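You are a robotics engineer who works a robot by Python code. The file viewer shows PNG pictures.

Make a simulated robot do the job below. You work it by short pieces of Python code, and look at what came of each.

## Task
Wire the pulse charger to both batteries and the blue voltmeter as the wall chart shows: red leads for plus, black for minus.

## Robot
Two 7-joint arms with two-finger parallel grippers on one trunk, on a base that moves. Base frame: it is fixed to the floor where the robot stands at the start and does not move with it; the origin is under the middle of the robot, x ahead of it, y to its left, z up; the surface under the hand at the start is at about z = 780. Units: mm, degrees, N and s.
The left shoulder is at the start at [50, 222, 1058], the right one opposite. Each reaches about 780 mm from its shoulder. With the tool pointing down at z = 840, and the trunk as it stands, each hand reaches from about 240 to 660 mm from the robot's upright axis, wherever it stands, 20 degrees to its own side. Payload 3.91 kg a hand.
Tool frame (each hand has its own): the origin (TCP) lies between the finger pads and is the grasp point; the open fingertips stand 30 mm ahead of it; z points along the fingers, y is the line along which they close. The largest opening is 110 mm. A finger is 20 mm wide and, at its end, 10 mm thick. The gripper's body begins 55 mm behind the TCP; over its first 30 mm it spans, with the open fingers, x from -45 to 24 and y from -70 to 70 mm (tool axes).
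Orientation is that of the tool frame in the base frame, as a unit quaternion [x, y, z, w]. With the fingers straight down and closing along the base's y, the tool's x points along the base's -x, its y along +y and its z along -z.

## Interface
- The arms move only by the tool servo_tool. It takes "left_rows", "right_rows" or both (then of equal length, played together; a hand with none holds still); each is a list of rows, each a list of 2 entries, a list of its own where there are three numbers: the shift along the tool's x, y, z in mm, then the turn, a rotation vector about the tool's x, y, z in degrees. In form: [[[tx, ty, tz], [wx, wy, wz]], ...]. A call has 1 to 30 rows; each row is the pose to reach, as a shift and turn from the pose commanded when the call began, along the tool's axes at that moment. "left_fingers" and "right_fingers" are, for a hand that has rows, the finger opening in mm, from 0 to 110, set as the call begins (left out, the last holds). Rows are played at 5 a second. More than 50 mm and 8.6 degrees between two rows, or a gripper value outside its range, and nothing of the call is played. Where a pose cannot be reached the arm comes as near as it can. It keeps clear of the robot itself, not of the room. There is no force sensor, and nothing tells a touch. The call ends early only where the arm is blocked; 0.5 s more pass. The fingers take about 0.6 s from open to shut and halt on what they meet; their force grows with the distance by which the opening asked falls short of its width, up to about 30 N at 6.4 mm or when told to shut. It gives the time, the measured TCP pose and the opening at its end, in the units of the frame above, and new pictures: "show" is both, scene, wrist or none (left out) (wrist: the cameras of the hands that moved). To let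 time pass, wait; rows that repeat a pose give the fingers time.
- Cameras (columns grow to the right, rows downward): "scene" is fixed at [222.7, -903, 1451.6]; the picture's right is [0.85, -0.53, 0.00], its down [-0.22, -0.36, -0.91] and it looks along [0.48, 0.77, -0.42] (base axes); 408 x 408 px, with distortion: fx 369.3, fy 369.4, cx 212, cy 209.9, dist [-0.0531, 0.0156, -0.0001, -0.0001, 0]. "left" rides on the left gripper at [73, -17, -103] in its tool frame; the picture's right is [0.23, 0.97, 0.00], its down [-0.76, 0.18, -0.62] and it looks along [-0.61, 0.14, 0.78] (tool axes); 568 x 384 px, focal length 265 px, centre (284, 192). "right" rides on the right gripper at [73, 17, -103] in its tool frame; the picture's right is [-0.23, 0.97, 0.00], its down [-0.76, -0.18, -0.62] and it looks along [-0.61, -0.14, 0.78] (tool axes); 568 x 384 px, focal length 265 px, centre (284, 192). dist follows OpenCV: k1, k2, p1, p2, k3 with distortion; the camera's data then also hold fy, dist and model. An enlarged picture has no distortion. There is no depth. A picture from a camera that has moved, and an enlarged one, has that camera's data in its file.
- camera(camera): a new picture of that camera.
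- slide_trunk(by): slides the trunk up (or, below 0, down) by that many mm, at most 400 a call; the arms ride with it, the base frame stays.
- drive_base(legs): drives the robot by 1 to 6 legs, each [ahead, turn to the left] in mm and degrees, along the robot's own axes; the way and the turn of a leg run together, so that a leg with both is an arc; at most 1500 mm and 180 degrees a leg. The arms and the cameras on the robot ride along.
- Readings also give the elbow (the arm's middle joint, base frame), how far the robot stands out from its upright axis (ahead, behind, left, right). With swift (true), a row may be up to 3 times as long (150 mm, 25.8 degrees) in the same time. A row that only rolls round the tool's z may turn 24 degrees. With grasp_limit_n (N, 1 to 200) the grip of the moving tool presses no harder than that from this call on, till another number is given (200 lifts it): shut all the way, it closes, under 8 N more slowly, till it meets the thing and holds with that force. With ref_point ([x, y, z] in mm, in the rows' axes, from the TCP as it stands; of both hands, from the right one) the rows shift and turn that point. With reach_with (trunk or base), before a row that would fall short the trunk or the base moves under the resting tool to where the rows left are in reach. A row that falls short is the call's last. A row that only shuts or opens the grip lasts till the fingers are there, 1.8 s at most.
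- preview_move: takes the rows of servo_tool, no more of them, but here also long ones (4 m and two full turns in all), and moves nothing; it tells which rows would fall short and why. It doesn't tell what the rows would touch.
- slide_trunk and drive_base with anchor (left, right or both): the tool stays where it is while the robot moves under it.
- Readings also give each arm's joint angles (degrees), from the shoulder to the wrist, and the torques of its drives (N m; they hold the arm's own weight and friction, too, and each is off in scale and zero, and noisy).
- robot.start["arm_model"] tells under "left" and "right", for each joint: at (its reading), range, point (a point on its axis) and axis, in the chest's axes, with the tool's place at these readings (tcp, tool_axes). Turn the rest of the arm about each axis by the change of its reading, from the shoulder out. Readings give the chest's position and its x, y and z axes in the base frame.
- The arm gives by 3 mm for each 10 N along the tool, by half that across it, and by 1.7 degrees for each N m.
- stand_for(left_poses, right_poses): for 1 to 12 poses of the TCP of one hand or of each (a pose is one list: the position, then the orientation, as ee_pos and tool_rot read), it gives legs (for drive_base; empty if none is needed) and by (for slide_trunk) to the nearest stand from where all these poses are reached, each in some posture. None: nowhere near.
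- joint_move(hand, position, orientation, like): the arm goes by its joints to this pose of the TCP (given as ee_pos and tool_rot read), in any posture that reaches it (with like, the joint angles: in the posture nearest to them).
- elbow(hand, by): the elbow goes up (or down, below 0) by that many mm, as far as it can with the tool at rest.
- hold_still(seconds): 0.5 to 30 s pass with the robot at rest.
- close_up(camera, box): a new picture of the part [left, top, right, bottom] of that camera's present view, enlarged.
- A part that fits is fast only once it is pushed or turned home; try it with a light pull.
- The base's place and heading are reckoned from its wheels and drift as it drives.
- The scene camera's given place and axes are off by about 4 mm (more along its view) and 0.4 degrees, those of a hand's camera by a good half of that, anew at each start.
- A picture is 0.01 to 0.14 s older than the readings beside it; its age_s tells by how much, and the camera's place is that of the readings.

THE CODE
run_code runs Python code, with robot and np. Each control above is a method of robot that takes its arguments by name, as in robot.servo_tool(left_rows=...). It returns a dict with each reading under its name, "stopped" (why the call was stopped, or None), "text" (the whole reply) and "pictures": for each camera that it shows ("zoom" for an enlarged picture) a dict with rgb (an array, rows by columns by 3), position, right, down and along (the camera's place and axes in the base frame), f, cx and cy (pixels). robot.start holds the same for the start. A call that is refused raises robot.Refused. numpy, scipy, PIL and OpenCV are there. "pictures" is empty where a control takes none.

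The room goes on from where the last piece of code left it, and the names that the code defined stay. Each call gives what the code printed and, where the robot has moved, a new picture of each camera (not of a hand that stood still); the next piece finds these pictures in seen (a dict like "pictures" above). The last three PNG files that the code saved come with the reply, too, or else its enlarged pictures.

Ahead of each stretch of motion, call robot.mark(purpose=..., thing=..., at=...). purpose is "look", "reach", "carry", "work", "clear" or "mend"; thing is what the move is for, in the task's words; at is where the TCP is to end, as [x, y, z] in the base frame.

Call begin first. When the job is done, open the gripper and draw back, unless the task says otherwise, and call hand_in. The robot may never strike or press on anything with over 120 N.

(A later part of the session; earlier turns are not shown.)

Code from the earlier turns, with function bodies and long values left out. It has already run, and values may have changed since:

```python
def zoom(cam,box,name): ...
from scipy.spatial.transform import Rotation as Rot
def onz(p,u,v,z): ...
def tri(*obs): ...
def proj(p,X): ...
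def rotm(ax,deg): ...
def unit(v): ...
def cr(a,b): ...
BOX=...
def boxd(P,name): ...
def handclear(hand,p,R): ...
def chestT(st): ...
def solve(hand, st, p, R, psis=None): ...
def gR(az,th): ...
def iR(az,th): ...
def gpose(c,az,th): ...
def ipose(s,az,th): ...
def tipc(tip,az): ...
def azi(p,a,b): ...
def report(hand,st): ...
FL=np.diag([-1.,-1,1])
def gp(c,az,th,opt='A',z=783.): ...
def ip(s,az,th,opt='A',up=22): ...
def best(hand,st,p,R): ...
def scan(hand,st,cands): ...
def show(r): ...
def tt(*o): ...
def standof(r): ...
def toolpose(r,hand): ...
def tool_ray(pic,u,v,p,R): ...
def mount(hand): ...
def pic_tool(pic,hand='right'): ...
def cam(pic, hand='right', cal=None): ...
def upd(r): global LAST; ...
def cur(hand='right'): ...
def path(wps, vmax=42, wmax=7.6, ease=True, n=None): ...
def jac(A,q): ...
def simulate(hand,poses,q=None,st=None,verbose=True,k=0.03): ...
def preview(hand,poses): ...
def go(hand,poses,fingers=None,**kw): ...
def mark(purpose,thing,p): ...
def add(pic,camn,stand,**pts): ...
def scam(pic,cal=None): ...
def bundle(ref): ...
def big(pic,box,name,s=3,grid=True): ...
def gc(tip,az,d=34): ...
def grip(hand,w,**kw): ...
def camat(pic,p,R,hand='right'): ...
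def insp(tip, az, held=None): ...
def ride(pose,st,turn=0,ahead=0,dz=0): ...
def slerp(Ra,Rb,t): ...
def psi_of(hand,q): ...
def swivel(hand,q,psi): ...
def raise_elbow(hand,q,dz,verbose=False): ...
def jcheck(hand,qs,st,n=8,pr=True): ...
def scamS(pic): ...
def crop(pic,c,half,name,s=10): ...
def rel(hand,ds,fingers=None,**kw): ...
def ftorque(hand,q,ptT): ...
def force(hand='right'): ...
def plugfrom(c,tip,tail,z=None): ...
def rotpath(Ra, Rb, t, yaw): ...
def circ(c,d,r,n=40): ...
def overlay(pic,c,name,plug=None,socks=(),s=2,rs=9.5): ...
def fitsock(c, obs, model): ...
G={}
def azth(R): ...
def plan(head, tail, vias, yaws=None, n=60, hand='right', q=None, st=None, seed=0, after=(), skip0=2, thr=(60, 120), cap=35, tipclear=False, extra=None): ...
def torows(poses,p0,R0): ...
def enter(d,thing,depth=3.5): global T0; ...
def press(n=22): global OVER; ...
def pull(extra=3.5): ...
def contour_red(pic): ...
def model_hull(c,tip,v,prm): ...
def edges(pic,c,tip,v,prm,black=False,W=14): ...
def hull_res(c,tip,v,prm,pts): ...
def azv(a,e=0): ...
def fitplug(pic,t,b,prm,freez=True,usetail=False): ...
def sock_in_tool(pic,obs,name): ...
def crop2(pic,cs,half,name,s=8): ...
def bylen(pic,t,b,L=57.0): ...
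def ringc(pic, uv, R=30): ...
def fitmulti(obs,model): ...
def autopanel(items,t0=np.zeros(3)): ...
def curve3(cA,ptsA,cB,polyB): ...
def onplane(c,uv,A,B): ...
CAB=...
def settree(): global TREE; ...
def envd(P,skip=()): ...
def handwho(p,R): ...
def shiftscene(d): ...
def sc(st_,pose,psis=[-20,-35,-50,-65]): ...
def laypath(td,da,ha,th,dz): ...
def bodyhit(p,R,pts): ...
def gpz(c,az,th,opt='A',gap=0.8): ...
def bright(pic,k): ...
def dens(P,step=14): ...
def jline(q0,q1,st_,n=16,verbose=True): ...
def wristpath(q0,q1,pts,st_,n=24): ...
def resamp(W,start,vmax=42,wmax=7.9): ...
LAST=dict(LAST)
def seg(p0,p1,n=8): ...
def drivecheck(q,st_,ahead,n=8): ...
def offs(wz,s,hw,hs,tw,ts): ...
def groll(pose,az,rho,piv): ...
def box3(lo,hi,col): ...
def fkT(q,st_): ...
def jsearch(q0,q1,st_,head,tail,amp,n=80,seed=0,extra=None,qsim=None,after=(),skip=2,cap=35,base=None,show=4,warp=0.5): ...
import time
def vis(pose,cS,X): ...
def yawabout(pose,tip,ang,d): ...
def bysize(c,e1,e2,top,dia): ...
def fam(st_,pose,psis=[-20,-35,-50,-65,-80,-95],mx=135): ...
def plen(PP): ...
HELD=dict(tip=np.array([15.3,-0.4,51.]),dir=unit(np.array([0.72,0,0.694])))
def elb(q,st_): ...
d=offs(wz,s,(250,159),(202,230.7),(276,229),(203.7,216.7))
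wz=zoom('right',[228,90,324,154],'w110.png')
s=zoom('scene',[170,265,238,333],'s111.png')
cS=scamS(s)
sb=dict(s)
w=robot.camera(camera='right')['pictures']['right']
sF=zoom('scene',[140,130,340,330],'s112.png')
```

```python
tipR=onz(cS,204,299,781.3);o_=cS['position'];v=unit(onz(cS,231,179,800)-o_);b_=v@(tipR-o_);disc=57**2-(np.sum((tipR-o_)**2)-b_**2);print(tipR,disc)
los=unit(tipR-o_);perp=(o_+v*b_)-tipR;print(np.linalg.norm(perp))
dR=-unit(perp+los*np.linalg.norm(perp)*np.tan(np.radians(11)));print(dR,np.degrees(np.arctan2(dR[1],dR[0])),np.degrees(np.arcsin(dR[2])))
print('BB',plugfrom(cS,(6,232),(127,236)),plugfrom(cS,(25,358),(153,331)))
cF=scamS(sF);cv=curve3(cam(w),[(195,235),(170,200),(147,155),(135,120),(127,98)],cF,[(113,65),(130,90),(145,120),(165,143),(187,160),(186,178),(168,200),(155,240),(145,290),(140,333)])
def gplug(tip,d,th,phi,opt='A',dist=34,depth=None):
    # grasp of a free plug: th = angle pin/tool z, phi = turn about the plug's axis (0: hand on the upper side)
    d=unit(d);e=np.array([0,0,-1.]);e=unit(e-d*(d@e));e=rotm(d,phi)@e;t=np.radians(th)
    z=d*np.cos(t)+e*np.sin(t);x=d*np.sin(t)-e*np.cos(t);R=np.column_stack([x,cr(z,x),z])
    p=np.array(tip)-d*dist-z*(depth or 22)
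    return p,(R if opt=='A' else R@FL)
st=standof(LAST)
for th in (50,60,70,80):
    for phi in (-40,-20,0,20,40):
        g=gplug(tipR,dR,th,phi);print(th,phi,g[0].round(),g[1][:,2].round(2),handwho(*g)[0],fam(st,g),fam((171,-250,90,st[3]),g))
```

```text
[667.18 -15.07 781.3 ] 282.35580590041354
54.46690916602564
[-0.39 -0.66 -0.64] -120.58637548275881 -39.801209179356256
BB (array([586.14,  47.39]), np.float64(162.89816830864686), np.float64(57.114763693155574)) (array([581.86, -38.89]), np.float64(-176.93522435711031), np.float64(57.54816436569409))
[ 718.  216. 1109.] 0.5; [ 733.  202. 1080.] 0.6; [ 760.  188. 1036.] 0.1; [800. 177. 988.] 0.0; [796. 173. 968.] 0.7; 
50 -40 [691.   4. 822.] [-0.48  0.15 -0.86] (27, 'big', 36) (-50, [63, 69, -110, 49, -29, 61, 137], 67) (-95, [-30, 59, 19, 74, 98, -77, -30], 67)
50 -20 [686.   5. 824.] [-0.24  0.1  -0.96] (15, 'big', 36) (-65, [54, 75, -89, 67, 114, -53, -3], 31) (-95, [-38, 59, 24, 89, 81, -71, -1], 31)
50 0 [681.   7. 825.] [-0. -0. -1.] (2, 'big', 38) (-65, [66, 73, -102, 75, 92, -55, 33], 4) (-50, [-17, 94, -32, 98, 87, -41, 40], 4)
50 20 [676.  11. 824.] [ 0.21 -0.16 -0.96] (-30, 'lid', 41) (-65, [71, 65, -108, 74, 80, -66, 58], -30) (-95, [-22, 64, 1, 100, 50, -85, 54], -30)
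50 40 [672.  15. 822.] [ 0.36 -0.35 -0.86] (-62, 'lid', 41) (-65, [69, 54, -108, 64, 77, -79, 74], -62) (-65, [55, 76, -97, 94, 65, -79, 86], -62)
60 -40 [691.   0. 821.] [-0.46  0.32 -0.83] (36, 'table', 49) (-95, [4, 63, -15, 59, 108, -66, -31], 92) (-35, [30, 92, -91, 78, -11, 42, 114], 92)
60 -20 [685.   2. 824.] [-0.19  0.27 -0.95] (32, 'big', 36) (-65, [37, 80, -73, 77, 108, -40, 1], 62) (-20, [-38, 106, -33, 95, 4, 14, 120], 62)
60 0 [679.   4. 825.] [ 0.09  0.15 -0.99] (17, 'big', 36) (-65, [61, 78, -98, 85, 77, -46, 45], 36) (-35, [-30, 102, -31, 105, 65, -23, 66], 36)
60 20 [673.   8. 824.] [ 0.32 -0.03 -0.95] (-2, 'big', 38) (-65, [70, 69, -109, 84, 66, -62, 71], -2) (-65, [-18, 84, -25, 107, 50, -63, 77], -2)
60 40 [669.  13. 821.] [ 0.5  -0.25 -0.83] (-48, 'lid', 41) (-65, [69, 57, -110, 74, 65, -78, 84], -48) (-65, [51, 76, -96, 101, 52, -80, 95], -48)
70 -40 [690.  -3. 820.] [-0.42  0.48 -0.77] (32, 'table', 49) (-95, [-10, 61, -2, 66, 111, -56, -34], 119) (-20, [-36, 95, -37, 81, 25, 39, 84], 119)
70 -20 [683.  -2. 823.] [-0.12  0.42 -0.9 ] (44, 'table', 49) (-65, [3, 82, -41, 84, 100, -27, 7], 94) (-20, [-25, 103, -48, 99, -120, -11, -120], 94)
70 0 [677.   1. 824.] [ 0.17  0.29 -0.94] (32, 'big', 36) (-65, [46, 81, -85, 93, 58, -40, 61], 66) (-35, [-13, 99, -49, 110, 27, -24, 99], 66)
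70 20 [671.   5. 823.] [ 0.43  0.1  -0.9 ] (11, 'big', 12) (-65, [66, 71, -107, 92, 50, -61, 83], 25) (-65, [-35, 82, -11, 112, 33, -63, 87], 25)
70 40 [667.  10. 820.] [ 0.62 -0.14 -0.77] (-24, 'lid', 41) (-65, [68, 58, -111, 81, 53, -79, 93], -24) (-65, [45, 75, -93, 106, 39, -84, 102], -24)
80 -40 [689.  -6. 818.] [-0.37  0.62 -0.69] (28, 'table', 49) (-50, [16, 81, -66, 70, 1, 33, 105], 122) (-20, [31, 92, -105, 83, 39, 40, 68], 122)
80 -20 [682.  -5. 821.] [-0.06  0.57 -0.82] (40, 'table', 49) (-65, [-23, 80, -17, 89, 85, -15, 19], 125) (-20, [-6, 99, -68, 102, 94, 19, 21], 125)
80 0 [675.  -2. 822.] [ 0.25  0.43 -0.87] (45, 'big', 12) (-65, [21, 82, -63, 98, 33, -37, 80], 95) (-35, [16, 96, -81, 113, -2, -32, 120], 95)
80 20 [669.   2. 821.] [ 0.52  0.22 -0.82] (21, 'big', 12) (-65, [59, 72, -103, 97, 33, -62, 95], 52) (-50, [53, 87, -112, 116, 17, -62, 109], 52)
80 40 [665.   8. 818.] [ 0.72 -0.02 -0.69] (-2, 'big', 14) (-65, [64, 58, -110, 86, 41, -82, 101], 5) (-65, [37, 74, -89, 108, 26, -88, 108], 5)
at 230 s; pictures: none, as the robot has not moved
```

```python
CAB['5']=dens([[665,268,1058],[665,268,1115],[680,255,1150],[705,230,1135],[733,202,1080],[760,188,1036],[800,177,988],[796,165,950],[750,100,880],[720,60,845]]);settree()
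BOX['pm']=([553,103,1000],[584,134,1059],0)
dR=unit(np.array([-0.40,-0.69,-0.60]));OFFS=np.array([-2,-1,0])
g=gplug(tipR+OFFS,dR,64,-6);pre=(g[0]-g[1][:,2]*48,g[1]);print(g[0],g[1][:,2],handwho(*g),handwho(*pre))
sol=[x for x in solve('right',st,*pre,psis=[-50,-65,-80]) if x[2][0]<130 and x[3]>5 and x[2][5]>0]
for x in sol: print('  ',x[1],x[2].round(),round(x[3]),round(x[4]))
p,R=cur();RET=[(p-R[:,2]*14+[0,0,2],R),(p-R[:,2]*36+[0,0,6],R)];ql=simulate('right',RET,verbose=0)[-1][0]
HS=HELD;HELD=dict(tip=np.array([0,0,30.]),dir=HS['dir'])
q1=[x for x in sol if x[1]==-65][0][2]
t0=time.time();res=jsearch(ql,q1,st,[cur()]+RET,[pre],np.array([50,35,40,40,30,25,20]),n=220,skip=2,after=path([pre,g]),extra=lambda PP,o:-0.04*plen(PP),cap=40);print(time.time()-t0)
PP=res[0][1];o=simulate('right',PP+path([pre,g]),verbose=2)
```

```text
[678.53   2.83 823.25] [ 0.01  0.21 -0.98] [(24, 'big', 36), (35, 'lid', 38)] [(33, 'lid', 37), (34, 'big', 36)]
   -80 [  -6.   80.  -18.   93. -104.   55. -146.] 26 69
   -65 [  88.   86. -121.   93.  -95.   44. -143.] 26 69
   -50 [ -53.  104.    9.   93.  -85.   33. -143.] 13 69
93 {'N': 17, 'arm': 49, 'hand': 41, 'tip': 49, 'lim': 14, 'err': np.float64(0.0), 'psi': -58, 'q': [77.0, 78.0, -119.0, 85.0, -92.0, 36.0, -144.0]}
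92 {'N': 15, 'arm': 49, 'hand': 36, 'tip': 52, 'lim': 14, 'err': np.float64(0.0), 'psi': -57, 'q': [79.0, 78.0, -121.0, 85.0, -92.0, 36.0, -144.0]}
91 {'N': 17, 'arm': 49, 'hand': 44, 'tip': 55, 'lim': 17, 'err': np.float64(0.0), 'psi': -58, 'q': [77.0, 78.0, -120.0, 85.0, -92.0, 36.0, -144.0]}
90 {'N': 17, 'arm': 49, 'hand': 37, 'tip': 55, 'lim': 10, 'err': np.float64(0.0), 'psi': -58, 'q': [76.0, 78.0, -118.0, 85.0, -92.0, 36.0, -144.0]}
46.99366354942322
0 [ 627.  247. 1109.] [  99.   44. -105.   65. -126.   79.  -94.] err 0 0 arm 141 hand 50 lim 36 [ 586. -100. 1261.]
2 [ 644.  183. 1119.] [ 105.   54. -108.   81. -127.   88.  -99.] err 0 0 arm 147 hand 63 lim 27 [ 622. -139. 1271.]
4 [ 677.  112. 1104.] [ 107.   65. -111.   92. -127.   95. -105.] err 0 0 arm 133 hand 52 lim 20 [ 653. -185. 1264.]
6 [ 695.   40. 1075.] [ 108.   75. -113.  102. -126.  100. -111.] err 0 0 arm 124 hand 56 lim 15 [ 675. -232. 1250.]
8 [ 691.  -28. 1035.] [ 105.   85. -114.  111. -122.  101. -117.] err 0 0 arm 126 hand 58 lim 14 [ 686. -279. 1233.]
10 [668. -84. 987.] [ 101.   92. -115.  117. -116.   97. -123.] err 0 0 arm 136 hand 84 lim 18 [ 690. -315. 1222.]
12 [ 647. -102.  937.] [  95.   95. -117.  116. -109.   84. -131.] err 0 0 arm 126 hand 94 lim 28 [ 690. -331. 1219.]
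14 [660. -53. 892.] [  91.   91. -119.  103. -101.   61. -139.] err 0 0 arm 92 hand 61 lim 28 [ 689. -310. 1219.]
16 [678.  -7. 870.] [  85.   86. -119.   93.  -96.   45. -143.] err 0 0 arm 69 hand 33 lim 28 [ 687. -287. 1216.]
18 [679.   3. 823.] [  77.   78. -119.   85.  -92.   36. -144.] err 0 0 arm 49 hand 24 lim 28 [ 680. -252. 1202.]
at 230 s; pictures: none, as the robot has not moved
```

```python
pv=preview('right',PP);print(pv)
if 'every row' in pv:
    mark('clear','red plug in SULFATED battery plus',RET[-1][0]);r=grip('right',28)
    mark('reach','second plug of the red lead',g[0]);r=go('right',PP+[PP[-1]])
    wz=zoom('right',[200,60,380,180],'w113.png');c=cam(wz);overlay(wz,c,'w113.png',(tipR+OFFS,dR))
    s=zoom('scene',[170,265,238,333],'s113.png')
```

```text
every row is in reach
open 28.3 [ 640.47  253.   1090.1 ] None
t 234.5 stop None at [676.2  -9.1 870.2] err [-1.7 -1.9  0. ] 0.4 open 28.3 q [88.2, 86.4, -121.2, 93.6, -95.8, 45.5, -142.9] elb [ 686. -288. 1215.] chest z 1226.2
w113.png (384, 568, 3) {'position': array([ 564.6, -285.1,  960.3]), 'right': array([-0.51,  0.85,  0.12]), 'down': array([0.62, 0.27, 0.74]), 'along': array([ 0.59,  0.45, -0.66]), 'f': 837.5, 'cx': 265.1, 'cy': 419.2, 'age_s': 0.022}
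s113.png (408, 408, 3) {'position': array([ 222.7, -903. , 1451.6]), 'right': array([ 0.85, -0.53,  0.  ]), 'down': array([-0.22, -0.36, -0.91]), 'along': array([ 0.48,  0.77, -0.42]), 'f': 2193.0, 'cx': 251.6, 'cy': -327.9, 'age_s': 0.04}
at 234 s; pictures: scene, right, w113.png, s113.png
```

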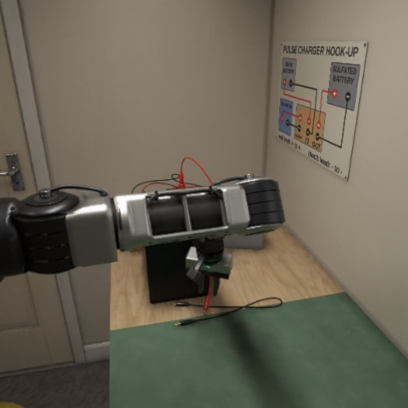

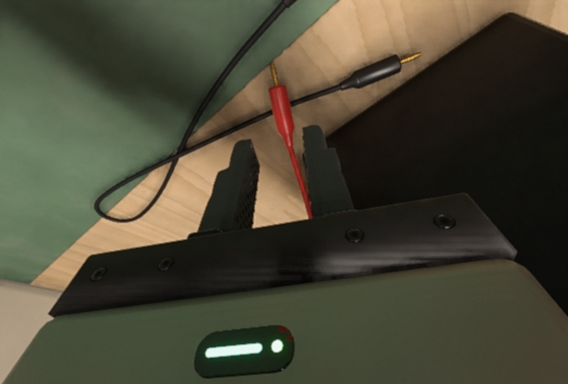

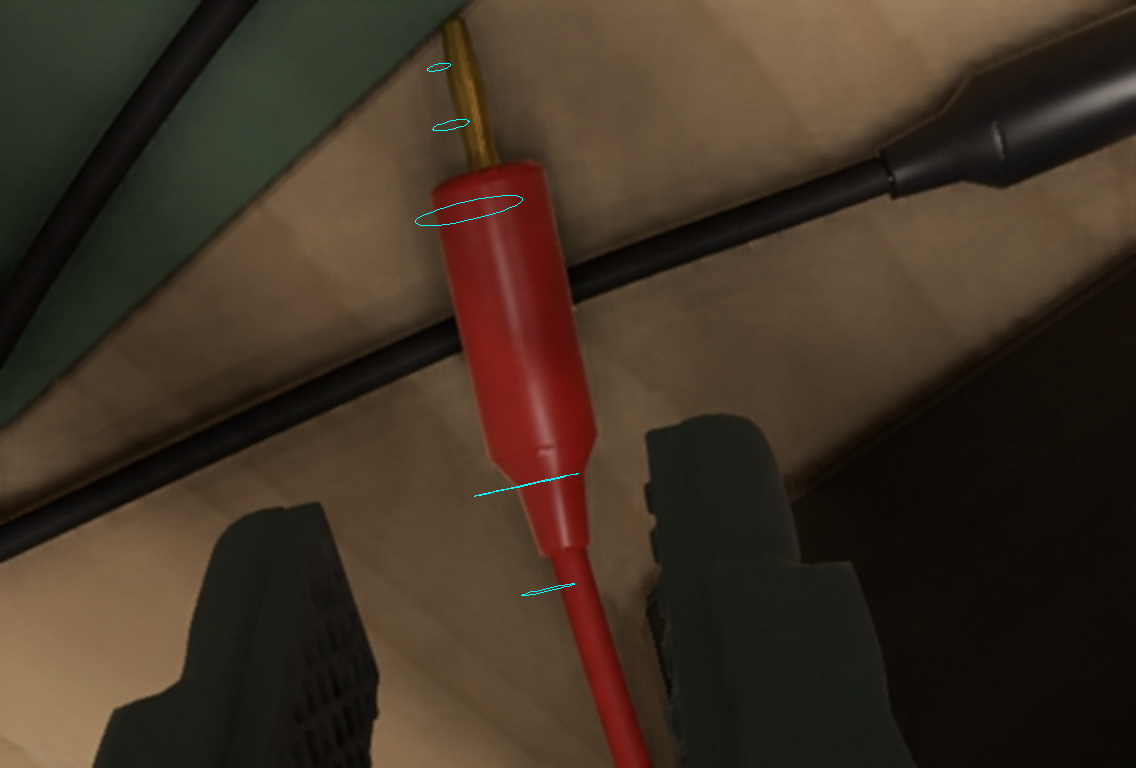

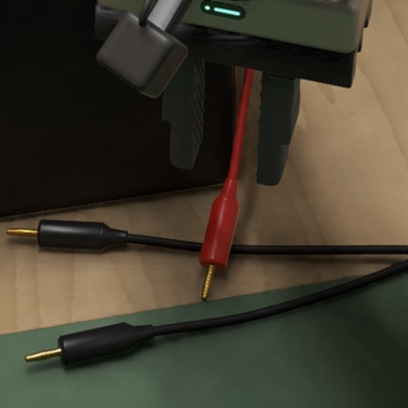

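```python
tW=onz(c,226.5,11,781.3);o_=c['position'];v=unit(onz(c,281,274.5,800)-o_)
k=np.linalg.lstsq(np.c_[v,dR],tW-o_,rcond=None)[0];tl=o_+v*k[0];print(tW,tl,k,unit(tW-tl));dR2=unit(tW-tl)
dlt=cur()[0]-pic_tool(wz)[0];print(dlt)
g=gplug(tW,dR2,64,-6,dist=33,depth=21);print(g[0],handwho(*g),np.degrees(Rot.from_matrix(g[1]@cur()[1].T).magnitude()))
mark('reach','second plug of the red lead',g[0])
r=go('right',path([cur(),(g[0]+dlt*0.5-g[1][:,2]*20,g[1]),(g[0]+dlt*0.5,g[1])],vmax=20))
wz=zoom('right',[200,80,380,200],'w114.png');s=zoom('scene',[170,265,238,333],'s114.png')
```

```text
[660.91 -18.41 781.3 ] [683.4   20.47 815.09] [191.16  56.21] [-0.4  -0.69 -0.6 ]
[-0.42 -1.36 -1.59]
[673.85   0.02 821.67] [(27, 'big', 36), (38, 'lid', 38)] 0.48415718669816327
t 235.7 stop None at [674.5   1.3 821.9] err [0.9 1.9 1. ] 0.2 open 28.3 q [80.5, 78.3, -123.5, 85.8, -92.4, 35.6, -143.1] elb [ 679. -251. 1201.] chest z 1226.2
w114.png (384, 568, 3) {'position': array([ 565.5, -277.6,  910.8]), 'right': array([-0.52,  0.84,  0.12]), 'down': array([0.62, 0.27, 0.74]), 'along': array([ 0.59,  0.46, -0.66]), 'f': 837.5, 'cx': 265.1, 'cy': 356.1, 'age_s': 0.024}
s114.png (408, 408, 3) {'position': array([ 222.7, -903. , 1451.6]), 'right': array([ 0.85, -0.53,  0.  ]), 'down': array([-0.22, -0.36, -0.91]), 'along': array([ 0.48,  0.77, -0.42]), 'f': 2193.0, 'cx': 251.6, 'cy': -327.9, 'age_s': 0.042}
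at 236 s; pictures: scene, right, w114.png, s114.png
```

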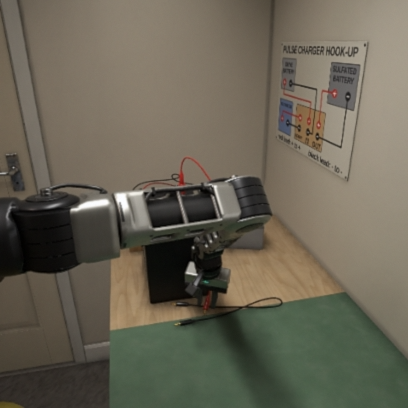

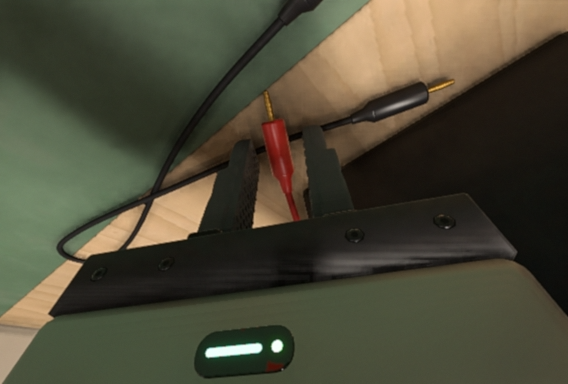

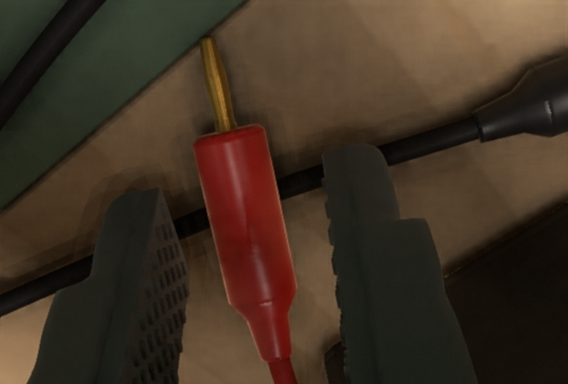

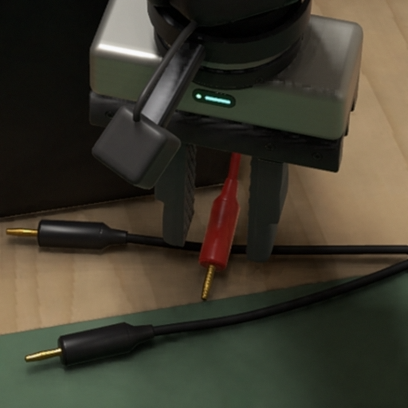

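```python
c2_=cam(wz);p,R=pic_tool(wz)
A_=tri((c,226.5,11),(c2_,206,40));B_=tri((c,281,274.5),(c2_,276,358));print(A_,B_,np.linalg.norm(A_[0]-B_[0]))
tipT=R.T@(A_[0]-p);tailT=R.T@(B_[0]-p);print(tipT,tailT,unit(tipT-tailT))
def rayT(c,uv,pose):
    p,R=pose;return R.T@(c['position']-p),R.T@unit(c['along']+c['right']*(uv[0]-c['cx'])/c['f']+c['down']*(uv[1]-c['cy'])/c['f'])
o_,v1=rayT(c2_,(206,40),(p,R));_,v2=rayT(c2_,(276,358),(p,R));dT=R.T@dR2
k=np.linalg.lstsq(np.c_[v1,-v2],dT*57,rcond=None)[0];print(o_+v1*k[0],o_+v2*k[1],dT)
mid=(tipT+tailT)/2
if 12<mid[2]<27: r=grip('right',0);wz=zoom('right',[228,70,324,134],'w115.png')
```

```text
(array([662.02, -17.67, 777.66]), array([0.69, 0.69])) (array([685.95,  24.25, 809.35]), array([0.4, 0.4])) 57.74151244906498
[29.42 -0.6  39.91] [-23.9   -0.83  17.76] [0.92 0.   0.38]
[29.76 -1.21 39.81] [-21.4   -0.72  14.67] [0.9  0.   0.44]
at 236 s; pictures: none, as the robot has not moved
```

```python
p,R=cur();r=rel('right',[R@np.array([-0.5,-0.3,5.0])]);r=grip('right',0)
wz=zoom('right',[228,50,324,114],'w115.png');w2=zoom('right',[200,70,380,190],'w116.png')
```

```text
t 236.4 stop None moved [ 0.7  0.7 -5.6] at [675.2   2.  816.3] open 28.3 tq [5.1, 4.25, 5.49, -0.48, 0.02, -0.08, -0.04]
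open 11.7 [675.39   1.8  816.5 ] None
w115.png (384, 568, 3) {'position': array([ 567. , -275.5,  905.5]), 'right': array([-0.52,  0.85,  0.12]), 'down': array([0.62, 0.27, 0.74]), 'along': array([ 0.59,  0.46, -0.66]), 'f': 1570.2, 'cx': 331.3, 'cy': 842.8, 'age_s': 0.043}
w116.png (384, 568, 3) {'position': array([ 567. , -275.5,  905.5]), 'right': array([-0.52,  0.85,  0.12]), 'down': array([0.62, 0.27, 0.74]), 'along': array([ 0.59,  0.46, -0.66]), 'f': 837.5, 'cx': 265.1, 'cy': 387.6, 'age_s': 0.043}
at 237 s; pictures: scene, right, w115.png, w116.png
```

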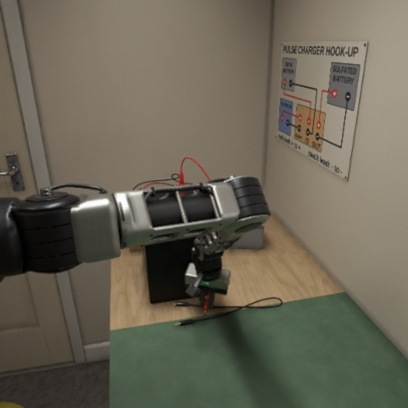

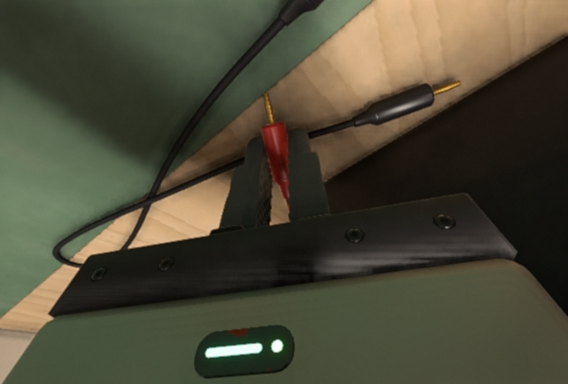

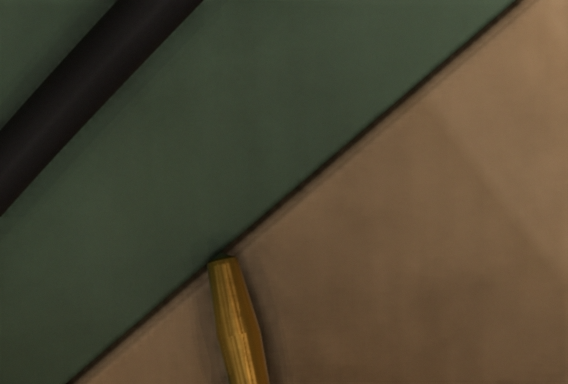

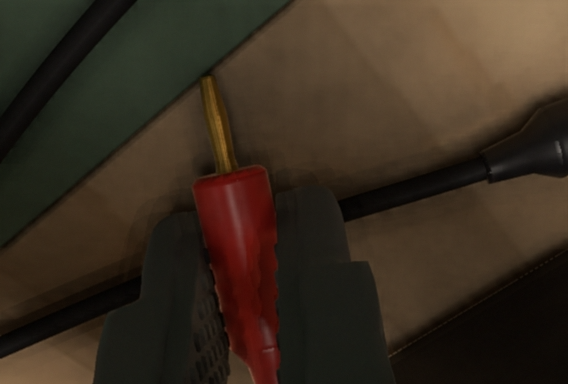

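```python
c=cam(wz);o_,v=rayT(c,(221,259),pic_tool(wz));tipT=o_+v*(34.6-o_[2])/v[2];HELD=dict(tip=tipT,dir=unit(np.array([0.912,0,0.41])));print(HELD)
CAB['5']=dens([[665,268,1058],[665,268,1125]]);settree()
st=standof(LAST);OP=G['OUTp']+[-2,0,0]
for az in (0,10,20,30):
    pz=insp(OP+[0,0,-15],az);print(az,pz[0].round(),handwho(*pz))
    for b in (-200,-150,-100,-50):
        print('    ',b,[(int(x[1]),x[2].round().astype(int).tolist(),round(x[4])) for x in solve('right',(169,b,90,st[3]),*pz,psis=[-60,-80]) if x[2][0]<130 and x[2][5]>0])
```

```text
{'tip': array([30.56, -0.65, 34.6 ]), 'dir': array([0.91, 0.  , 0.41])}
0 [529. 402. 895.] [(19, 'cab', 0), (30, 'chg', 49)]
     -200 []
     -150 [(-60, [74, 13, -123, 41, -127, 95, -47], 80), (-80, [67, 16, -102, 41, -146, 100, -53], 61)]
     -100 [(-60, [78, 22, -125, 63, -126, 101, -36], 65), (-80, [68, 27, -104, 63, -145, 109, -43], 40)]
     -50 [(-60, [80, 28, -128, 79, -125, 106, -26], 57), (-80, [67, 34, -105, 79, -143, 115, -35], 28)]
10 [529. 398. 895.] [(26, 'oM', 51), (30, 'chg', 49)]
     -200 [(-60, [71, 8, -122, 28, -132, 84, -57], 89), (-80, [67, 10, -102, 28, -151, 87, -61], 81)]
     -150 [(-60, [77, 20, -124, 57, -133, 93, -44], 67), (-80, [68, 24, -103, 57, -152, 99, -52], 30)]
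     -100 [(-60, [80, 27, -127, 75, -133, 99, -35], 57), (-80, [67, 32, -105, 75, -151, 107, -45], 30)]
     -50 [(-60, [81, 31, -129, 88, -133, 104, -27], 51), (-80, [67, 38, -106, 88, -151, 113, -38], 23)]
20 [530. 395. 895.] [(18, 'big', 0), (23, 'oM', 51)]
     -200 [(-60, [75, 18, -123, 49, -140, 83, -52], 65), (-80, [67, 21, -102, 49, -157, 88, -59], 35)]
     -150 [(-60, [79, 26, -126, 69, -141, 91, -43], 54), (-80, [67, 30, -103, 69, -158, 97, -53], 12)]
     -100 [(-60, [81, 31, -128, 84, -142, 97, -36], 47), (-80, [67, 37, -105, 84, -159, 104, -47], 21)]
     -50 [(-60, [82, 35, -131, 96, -143, 102, -28], 42), (-80, [65, 42, -107, 96, -160, 110, -42], 14)]
30 [531. 392. 895.] [(5, 'big', 0), (21, 'lid', 30)]
     -200 [(-60, [78, 25, -124, 63, -148, 80, -50], 48), (-80, [67, 29, -102, 63, -164, 85, -60], 13)]
     -150 [(-60, [80, 31, -127, 79, -150, 88, -43], 41)]
     -100 [(-60, [81, 36, -130, 92, -152, 94, -37], 36)]
     -50 [(-60, [82, 40, -132, 103, -154, 100, -31], 32)]
at 237 s; pictures: none, as the robot has not moved
```

```python
D=220;st2=ride(cur(),st,ahead=D)[1];az=11
H=insp(OP+[0,0,8],az);P3=insp(OP+[-25,-4,38],az);I1=insp(np.array([450,385,1120.]),22);I1c=(I1[0]-[0,D,0],I1[1])
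sol=[x for x in solve('right',st,*I1c,psis=[-50,-65,-80]) if x[2][0]<140 and x[3]>3 and x[2][5]>0]
for x in sol: print('  ',x[1],x[2].round(),round(x[3]),round(x[4]))
print(I1c[0],I1c[1][:,2])
for zz in (1120,1060,1000):
  for azz in (22,40,60):
    for tilt in (0,20):
        I=insp(np.array([450,385-D,zz]),azz);Q=rotm(I[1][:,1],tilt);Rn=Q@I[1] if (Q@I[1])[2,2]<I[1][2,2] else Q.T@I[1]
        print(zz,azz,tilt,[(int(x[1]),x[2].round().astype(int).tolist()) for x in solve('right',st,I[0],Rn,psis=[-60]) if x[2][0]<140 and x[2][5]>0])
```

```text
-50 [ 121.   19. -130.   92. -111.  105.  -51.] 10 266
[ 432.11  158.48 1162.06] [ 0.85  0.34 -0.41]
1120 22 0 [(-60, [114, 23, -121, 92, -119, 112, -54])]
1120 22 20 [(-60, [121, 27, -121, 89, -101, 99, -59])]
1120 40 0 [(-60, [120, 32, -124, 108, -128, 101, -59])]
1120 40 20 [(-60, [126, 34, -125, 102, -107, 88, -68]), (-60, [-54, 146, 55, 102, -107, 88, -68])]
1120 60 0 [(-60, [128, 43, -132, 121, -139, 83, -66]), (-60, [-52, 137, 48, 121, -139, 83, -66])]
1120 60 20 [(-60, [134, 43, -132, 112, -112, 73, -81]), (-60, [-46, 137, 48, 112, -112, 73, -81])]
1060 22 0 [(-60, [107, 22, -123, 92, -122, 109, -48])]
1060 22 20 [(-60, [114, 27, -123, 91, -106, 96, -54])]
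1060 40 0 [(-60, [112, 31, -126, 107, -133, 100, -52])]
1060 40 20 [(-60, [119, 34, -126, 104, -113, 86, -62]), (-60, [-61, 146, 54, 104, -113, 86, -62])]
1060 60 0 [(-60, [118, 42, -133, 120, -148, 85, -59]), (-60, [-62, 138, 47, 120, -148, 85, -59])]
1060 60 20 [(-60, [125, 43, -133, 113, -121, 71, -74]), (-60, [-55, 137, 47, 113, -121, 71, -74])]
1000 22 0 [(-60, [100, 21, -125, 89, -125, 107, -44])]
1000 22 20 [(-60, [107, 26, -125, 90, -110, 93, -49])]
1000 40 0 [(-60, [103, 29, -128, 104, -138, 99, -47])]
1000 40 20 [(-60, [111, 33, -128, 103, -120, 84, -56])]
1000 60 0 [(-60, [107, 40, -134, 117, -156, 86, -54])]
1000 60 20 [(-60, [116, 42, -133, 113, -130, 70, -68]), (-60, [-64, 138, 47, 113, -130, 70, -68])]
at 237 s; pictures: none, as the robot has not moved
```

```python
I=insp(np.array([455,380-D,1120]),30);Q=rotm(I[1][:,1],20);Rn=Q@I[1] if (Q@I[1])[2,2]<I[1][2,2] else Q.T@I[1];I1c=(I[0],Rn);I1=(I[0]+[0,D,0],Rn)
q1=[x for x in solve('right',st,*I1c,psis=[-60]) if x[2][0]>0 and x[2][5]>0][0][2];print(q1.round())
LP=[(cur()[0]+[0,-4,22],cur()[1]),(cur()[0]+[0,-14,60],cur()[1])];ql=simulate('right',LP,verbose=0)[-1][0]
BT=np.array([665,268,1100.])
def ex(PP,o):
    T=np.array([p+R@(HELD['tip']-57*HELD['dir']) for p,R in PP]);ch=np.linalg.norm(T-BT,axis=1);m=T[:,0]<630
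    return -0.04*plen(PP)-0.5*max(0,1175-T[m,2].min())-0.3*max(0,300-ch[m].min())-1.0*max(0,ch.max()-440)
t0=time.time();res=jsearch(ql,q1,st,[cur()]+LP,[I1c],np.array([60,45,40,40,30,30,25]),n=260,skip=2,extra=ex,cap=45,warp=0.6);print(time.time()-t0)
PP=res[0][1];o=simulate('right',PP,verbose=2);qe=o[-1][0]
for p_,R_ in PP[::2]: T=p_+R_@(HELD['tip']-57*HELD['dir']);print(T.round(),round(np.linalg.norm(T-BT)),(-R_@HELD['dir']).round(2))
print(drivecheck(qe,st,D));o=simulate('right',path([I1,insp(OP+[-75,-8,130],az+5),P3,H,(H[0]-[0,0,24],H[1])]),q=qe,st=st2,verbose=2)
```

```text
[ 124.   31. -123.   97. -104.   95.  -63.]
69 {'N': 16, 'arm': 115, 'hand': 50, 'tip': 76, 'lim': 4, 'err': np.float64(0.0), 'psi': -82, 'q': [105.0, 37.0, -98.0, 97.0, -120.0, 110.0, -69.0]}
67 {'N': 17, 'arm': 105, 'hand': 43, 'tip': 85, 'lim': 4, 'err': np.float64(0.0), 'psi': -83, 'q': [105.0, 37.0, -97.0, 97.0, -120.0, 111.0, -69.0]}
65 {'N': 16, 'arm': 109, 'hand': 40, 'tip': 74, 'lim': 4, 'err': np.float64(0.0), 'psi': -82, 'q': [105.0, 37.0, -97.0, 97.0, -120.0, 111.0, -69.0]}
64 {'N': 17, 'arm': 116, 'hand': 57, 'tip': 65, 'lim': 5, 'err': np.float64(0.0), 'psi': -82, 'q': [105.0, 37.0, -97.0, 97.0, -120.0, 110.0, -69.0]}
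59.24348998069763
0 [675.  -3. 841.] [  82.   82. -121.   89.  -95.   40. -143.] err 0 0 arm 55 hand 29 lim 26 [ 684. -267. 1208.]
2 [680. -30. 921.] [  89.   96. -112.  103.  -99.   56. -138.] err 0 0 arm 115 hand 50 lim 34 [ 689. -335. 1219.]
4 [660. -34. 992.] [  93.  106. -104.  115. -101.   60. -124.] err 0 0 arm 182 hand 74 lim 29 [ 682. -387. 1218.]
6 [ 626.  -21. 1059.] [  97.  110.  -97.  125. -104.   61. -106.] err 0 0 arm 231 hand 102 lim 19 [ 678. -405. 1213.]
8 [ 619.   10. 1134.] [ 101.   99.  -86.  125. -108.   80.  -89.] err 0 0 arm 254 hand 125 lim 19 [ 688. -350. 1223.]
10 [ 597.   64. 1181.] [ 103.   76.  -83.  115. -116.  101.  -83.] err 0 0 arm 253 hand 136 lim 14 [ 676. -238. 1249.]
12 [ 531.  116. 1185.] [ 105.   56.  -89.  105. -121.  109.  -77.] err 0 0 arm 236 hand 132 lim 6 [ 629. -149. 1272.]
14 [ 456.  147. 1169.] [ 105.   41.  -95.   99. -121.  111.  -71.] err 0 0 arm 229 hand 149 lim 4 [ 571.  -93. 1286.]
15 [ 438.  151. 1162.] [ 105.   37.  -98.   97. -120.  110.  -69.] err 0 0 arm 229 hand 157 lim 5 [ 556.  -83. 1290.]
[686.  18. 834.] 366 [0.41 0.71 0.57]
[692. -10. 914.] 336 [0.47 0.66 0.58]
[676. -16. 987.] 306 [0.62 0.45 0.64]
[ 644.   -5. 1057.] 277 [0.73 0.21 0.65]
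[ 640.   22. 1134.] 250 [0.7  0.07 0.71]
[ 618.   74. 1184.] 217 [0.54 0.08 0.84]
[ 553.  126. 1191.] 203 [0.4  0.13 0.91]
[ 477.  157. 1176.] 231 [0.32 0.16 0.93]
[166. 157.]
0 [ 439.  375. 1141.] [ 105.   35. -102.   96. -122.  110.  -65.] err 0 0 arm 164 hand 159 lim 5 [ 548.  144. 1286.]
2 [ 448.  385. 1073.] [  98.   27. -113.   88. -128.  110.  -53.] err 0 0 arm 148 hand 104 lim 5 [ 513.  168. 1258.]
4 [ 468.  391. 1005.] [  91.   22. -120.   77. -130.  107.  -46.] err 0 0 arm 124 hand 64 lim 8 [ 489.  179. 1220.]
6 [511. 395. 941.] [  83.   22. -124.   66. -132.   99.  -44.] err 0 0 arm 91 hand 38 lim 16 [ 488.  176. 1183.]
8 [529. 398. 894.] [  77.   20. -125.   57. -134.   93.  -44.] err 0 0 arm 66 hand 24 lim 22 [ 478.  172. 1150.]
at 237 s; pictures: none, as the robot has not moved
```

```python
pv=preview('right',PP);print(pv)
if 'every row' in pv:
    mark('carry','red lead to charger OUT plus',H[0]);r=go('right',PP)
    s=zoom('scene',[100,110,260,270],'s117.png')
```

```text
every row is in reach
t 241.3 stop None at [ 438.3  149.6 1162.1] err [ 0.1 -1.4  0. ] 0.6 open 11.7 q [113.0, 36.3, -108.5, 98.3, -113.7, 104.0, -65.3] elb [ 554.  -88. 1323.] chest z 1230.0
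s117.png (408, 408, 3) {'position': array([ 222.7, -903. , 1451.6]), 'right': array([ 0.85, -0.53,  0.  ]), 'down': array([-0.22, -0.36, -0.91]), 'along': array([ 0.48,  0.77, -0.42]), 'f': 934.7, 'cx': 285.7, 'cy': 254.8, 'age_s': 0.052}
at 241 s; pictures: scene, right, s117.png
```

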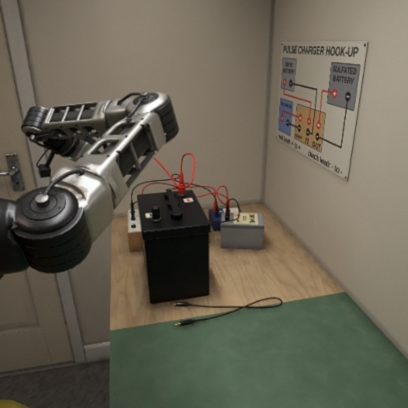

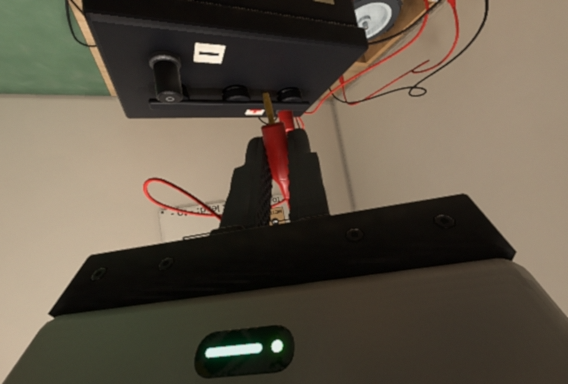

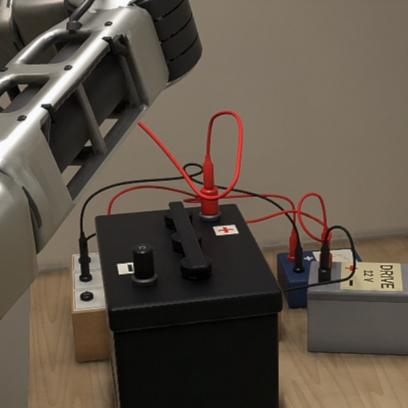

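```python
wm=zoom('right',[122,65,218,129],'w118.png');sm=zoom('scene',[122,176,190,244],'s118.png')
print(drivecheck(np.array(LAST['right_joint angles']),standof(LAST),D))
r=upd(robot.drive_base(legs=[[D,0]]));st=standof(LAST);print(r['stopped'],st,cur()[0])
s=zoom('scene',[100,110,260,270],'s119.png')
```

```text
w118.png (384, 568, 3) {'position': array([ 337.1,  -11.1, 1181.7]), 'right': array([-0.04,  0.98,  0.17]), 'down': array([ 0.12, -0.17,  0.98]), 'along': array([ 0.99,  0.05, -0.11]), 'f': 1570.2, 'cx': 958.5, 'cy': 754.1, 'age_s': 0.034}
s118.png (408, 408, 3) {'position': array([ 222.7, -903. , 1451.6]), 'right': array([ 0.85, -0.53,  0.  ]), 'down': array([-0.22, -0.36, -0.91]), 'along': array([ 0.48,  0.77, -0.42]), 'f': 2203.9, 'cx': 539.1, 'cy': 203.1, 'age_s': 0.052}
[188. 155.]
None (np.float64(169.21732274310756), np.float64(-154.6422894413264), np.float64(89.849701388102), np.float64(1229.3)) [ 438.97  366.41 1163.5 ]
s119.png (408, 408, 3) {'position': array([ 222.7, -903. , 1451.6]), 'right': array([ 0.85, -0.53,  0.  ]), 'down': array([-0.22, -0.36, -0.91]), 'along': array([ 0.48,  0.77, -0.42]), 'f': 934.7, 'cx': 285.7, 'cy': 254.8, 'age_s': 0.029}
at 244 s; pictures: scene, right, left, w118.png, s118.png, s119.png
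```

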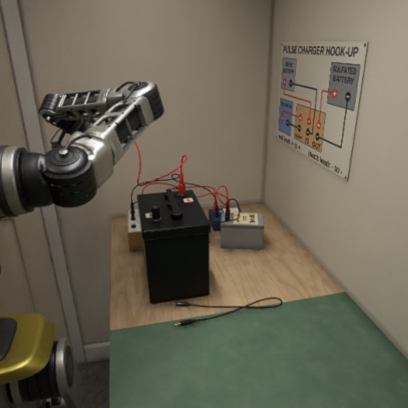

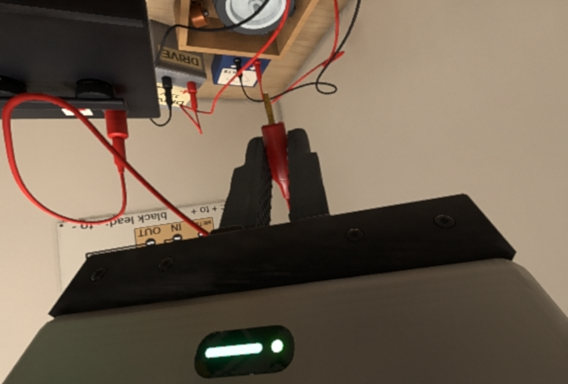

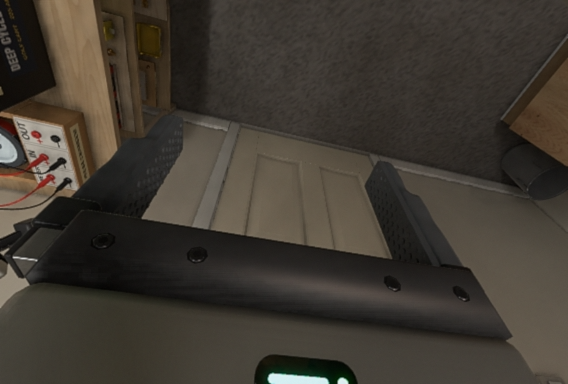

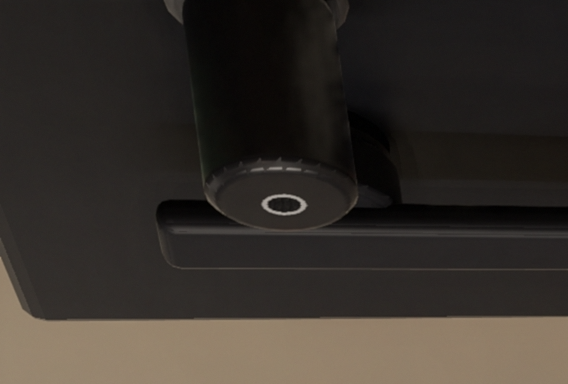

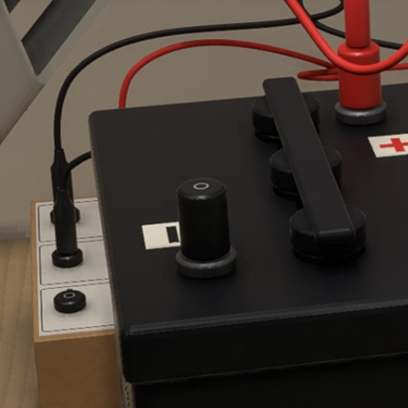

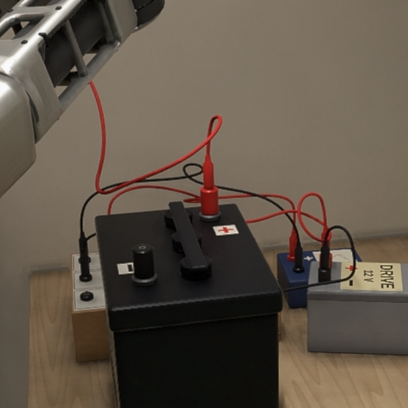

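```python
BM=tri((cam(wm),284,204),(scamS(sm),201.5,185.5));print('BIG-',BM)
w=robot.camera(camera='right')['pictures']['right']
cv=curve3(cam(w),[(200,228),(150,188),(100,135),(65,105),(30,97),(8,115),(15,170),(50,210),(100,220),(125,200)],scamS(s),[(92,82),(101,110),(103,150),(98,180),(101,192),(125,184),(160,170),(195,150),(215,132),(221,120),(215,117),(210,130),(208,160)])
P3=insp(OP+[-30,-1,22],az);PP=path([cur(),insp(OP+[-78,-10,130],az+5),insp(OP+[-42,-3,48],az),P3]);o=simulate('right',PP+path([P3,H,(H[0]-[0,0,24],H[1])]),verbose=2);print(preview('right',PP))
```

```text
BIG- (array([ 567.02,  107.32, 1057.55]), array([2.19, 2.19]))
[ 540.  335. 1179.] 0.6; [ 673.  293. 1117.] 0.2; [ 540.  274. 1099.] 0.4; [ 535.  257. 1079.] 0.0; [ 535.  238. 1075.] 1.4; [ 541.  223. 1083.] 0.1; [ 540.  226. 1122.] 0.2; [ 648.  204. 1134.] 0.0; [ 676.  239. 1147.] 0.1; [ 546.  285. 1149.] 0.1; 
0 [ 439.  370. 1144.] [ 112.   34. -112.   97. -116.  104.  -61.] err 0 0 arm 186 hand 161 lim 11 [ 544.  136. 1317.]
2 [ 446.  381. 1078.] [ 104.   26. -120.   89. -122.  106.  -50.] err 0 0 arm 171 hand 108 lim 9 [ 505.  165. 1285.]
4 [ 461.  390. 1012.] [  94.   19. -126.   77. -125.  105.  -44.] err 0 0 arm 146 hand 72 lim 10 [ 476.  181. 1239.]
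6 [493. 396. 946.] [  85.   18. -128.   65. -127.   98.  -43.] err 0 0 arm 110 hand 50 lim 17 [ 469.  181. 1194.]
8 [529. 398. 920.] [  82.   20. -128.   61. -130.   93.  -44.] err 0 0 arm 80 hand 23 lim 19 [ 481.  174. 1177.]
9 [529. 398. 894.] [  78.   18. -128.   55. -131.   91.  -44.] err 0 0 arm 71 hand 24 lim 19 [ 471.  173. 1156.]
every row is in reach
at 244 s; pictures: scene
```

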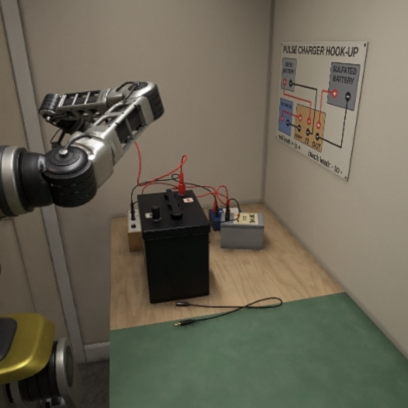

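```python
r=go('right',PP+[PP[-1]])
wz=zoom('right',[208,20,348,140],'w120.png');s=zoom('scene',[100,176,168,244],'s120.png');crop(s,(210,275),35,'c120.png',10)
```

```text
t 246.4 stop None at [499.6 397.7 931.8] err [0.1 0.7 0.2] 0.4 open 11.7 q [83.2, 17.3, -128.2, 62.0, -127.5, 96.5, -43.0] elb [ 466.  180. 1184.] chest z 1228.9
w120.png (384, 568, 3) {'position': array([481.7, 245.9, 905.7]), 'right': array([0.23, 0.95, 0.2 ]), 'down': array([-0.28, -0.14,  0.95]), 'along': array([ 0.93, -0.27,  0.24]), 'f': 849.3, 'cx': 303.2, 'cy': 550.4, 'age_s': 0.042}
s120.png (408, 408, 3) {'position': array([ 222.7, -903. , 1451.6]), 'right': array([ 0.85, -0.53,  0.  ]), 'down': array([-0.22, -0.36, -0.91]), 'along': array([ 0.48,  0.77, -0.42]), 'f': 2198.4, 'cx': 670.2, 'cy': 203.1, 'age_s': 0.027}
at 246 s; pictures: scene, right, w120.png, s120.png, c120.png
```

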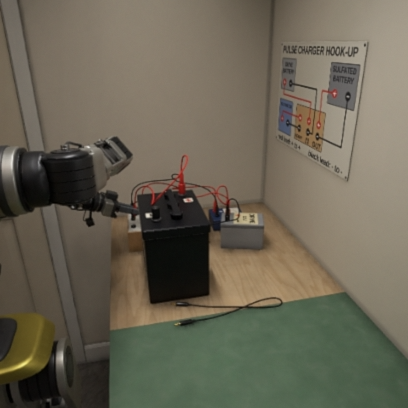

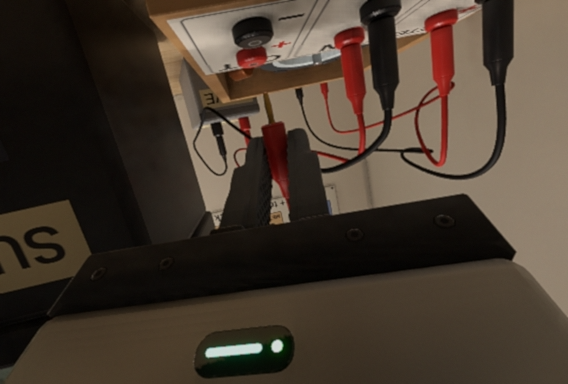

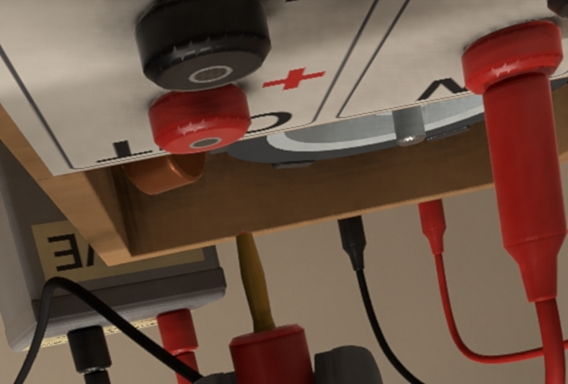

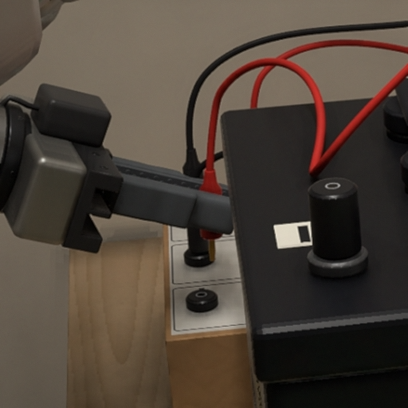

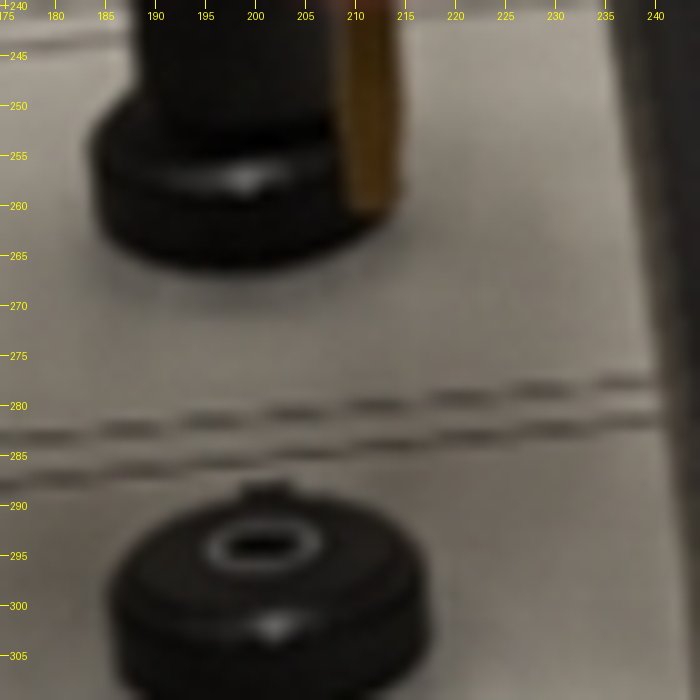

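```python
c=cam(wz);cS=scamS(s);p,R=pic_tool(wz)
Hm=tri((c,210.5,74),(cS,200.8,294));T_=tri((c,245,235),(cS,211.5,260.3));print(Hm,T_,R.T@(T_[0]-p))
Hp=Hm[0]+G['OUTp']-G['OUTm'];print(Hp,proj(c,Hp),proj(c,Hm[0]))
crop(s,(210,205),40,'c121.png',10)
for k in (16,45,57): print(k,proj(cS,T_[0]-R@HELD['dir']*k)-proj(cS,T_[0])+[211.5,260.3])
```

```text
(array([509.53, 400.43, 868.11]), array([1.38, 1.38])) (array([517.77, 400.77, 889.5 ]), array([0.91, 0.91])) [29.84  0.02 33.72]
[549.51 399.03 868.11] [209.11 149.27] [216.31  82.73]
16 [208.99 235.55]
45 [204.36 190.04]
57 [202.42 170.95]
at 246 s; pictures: c121.png
```

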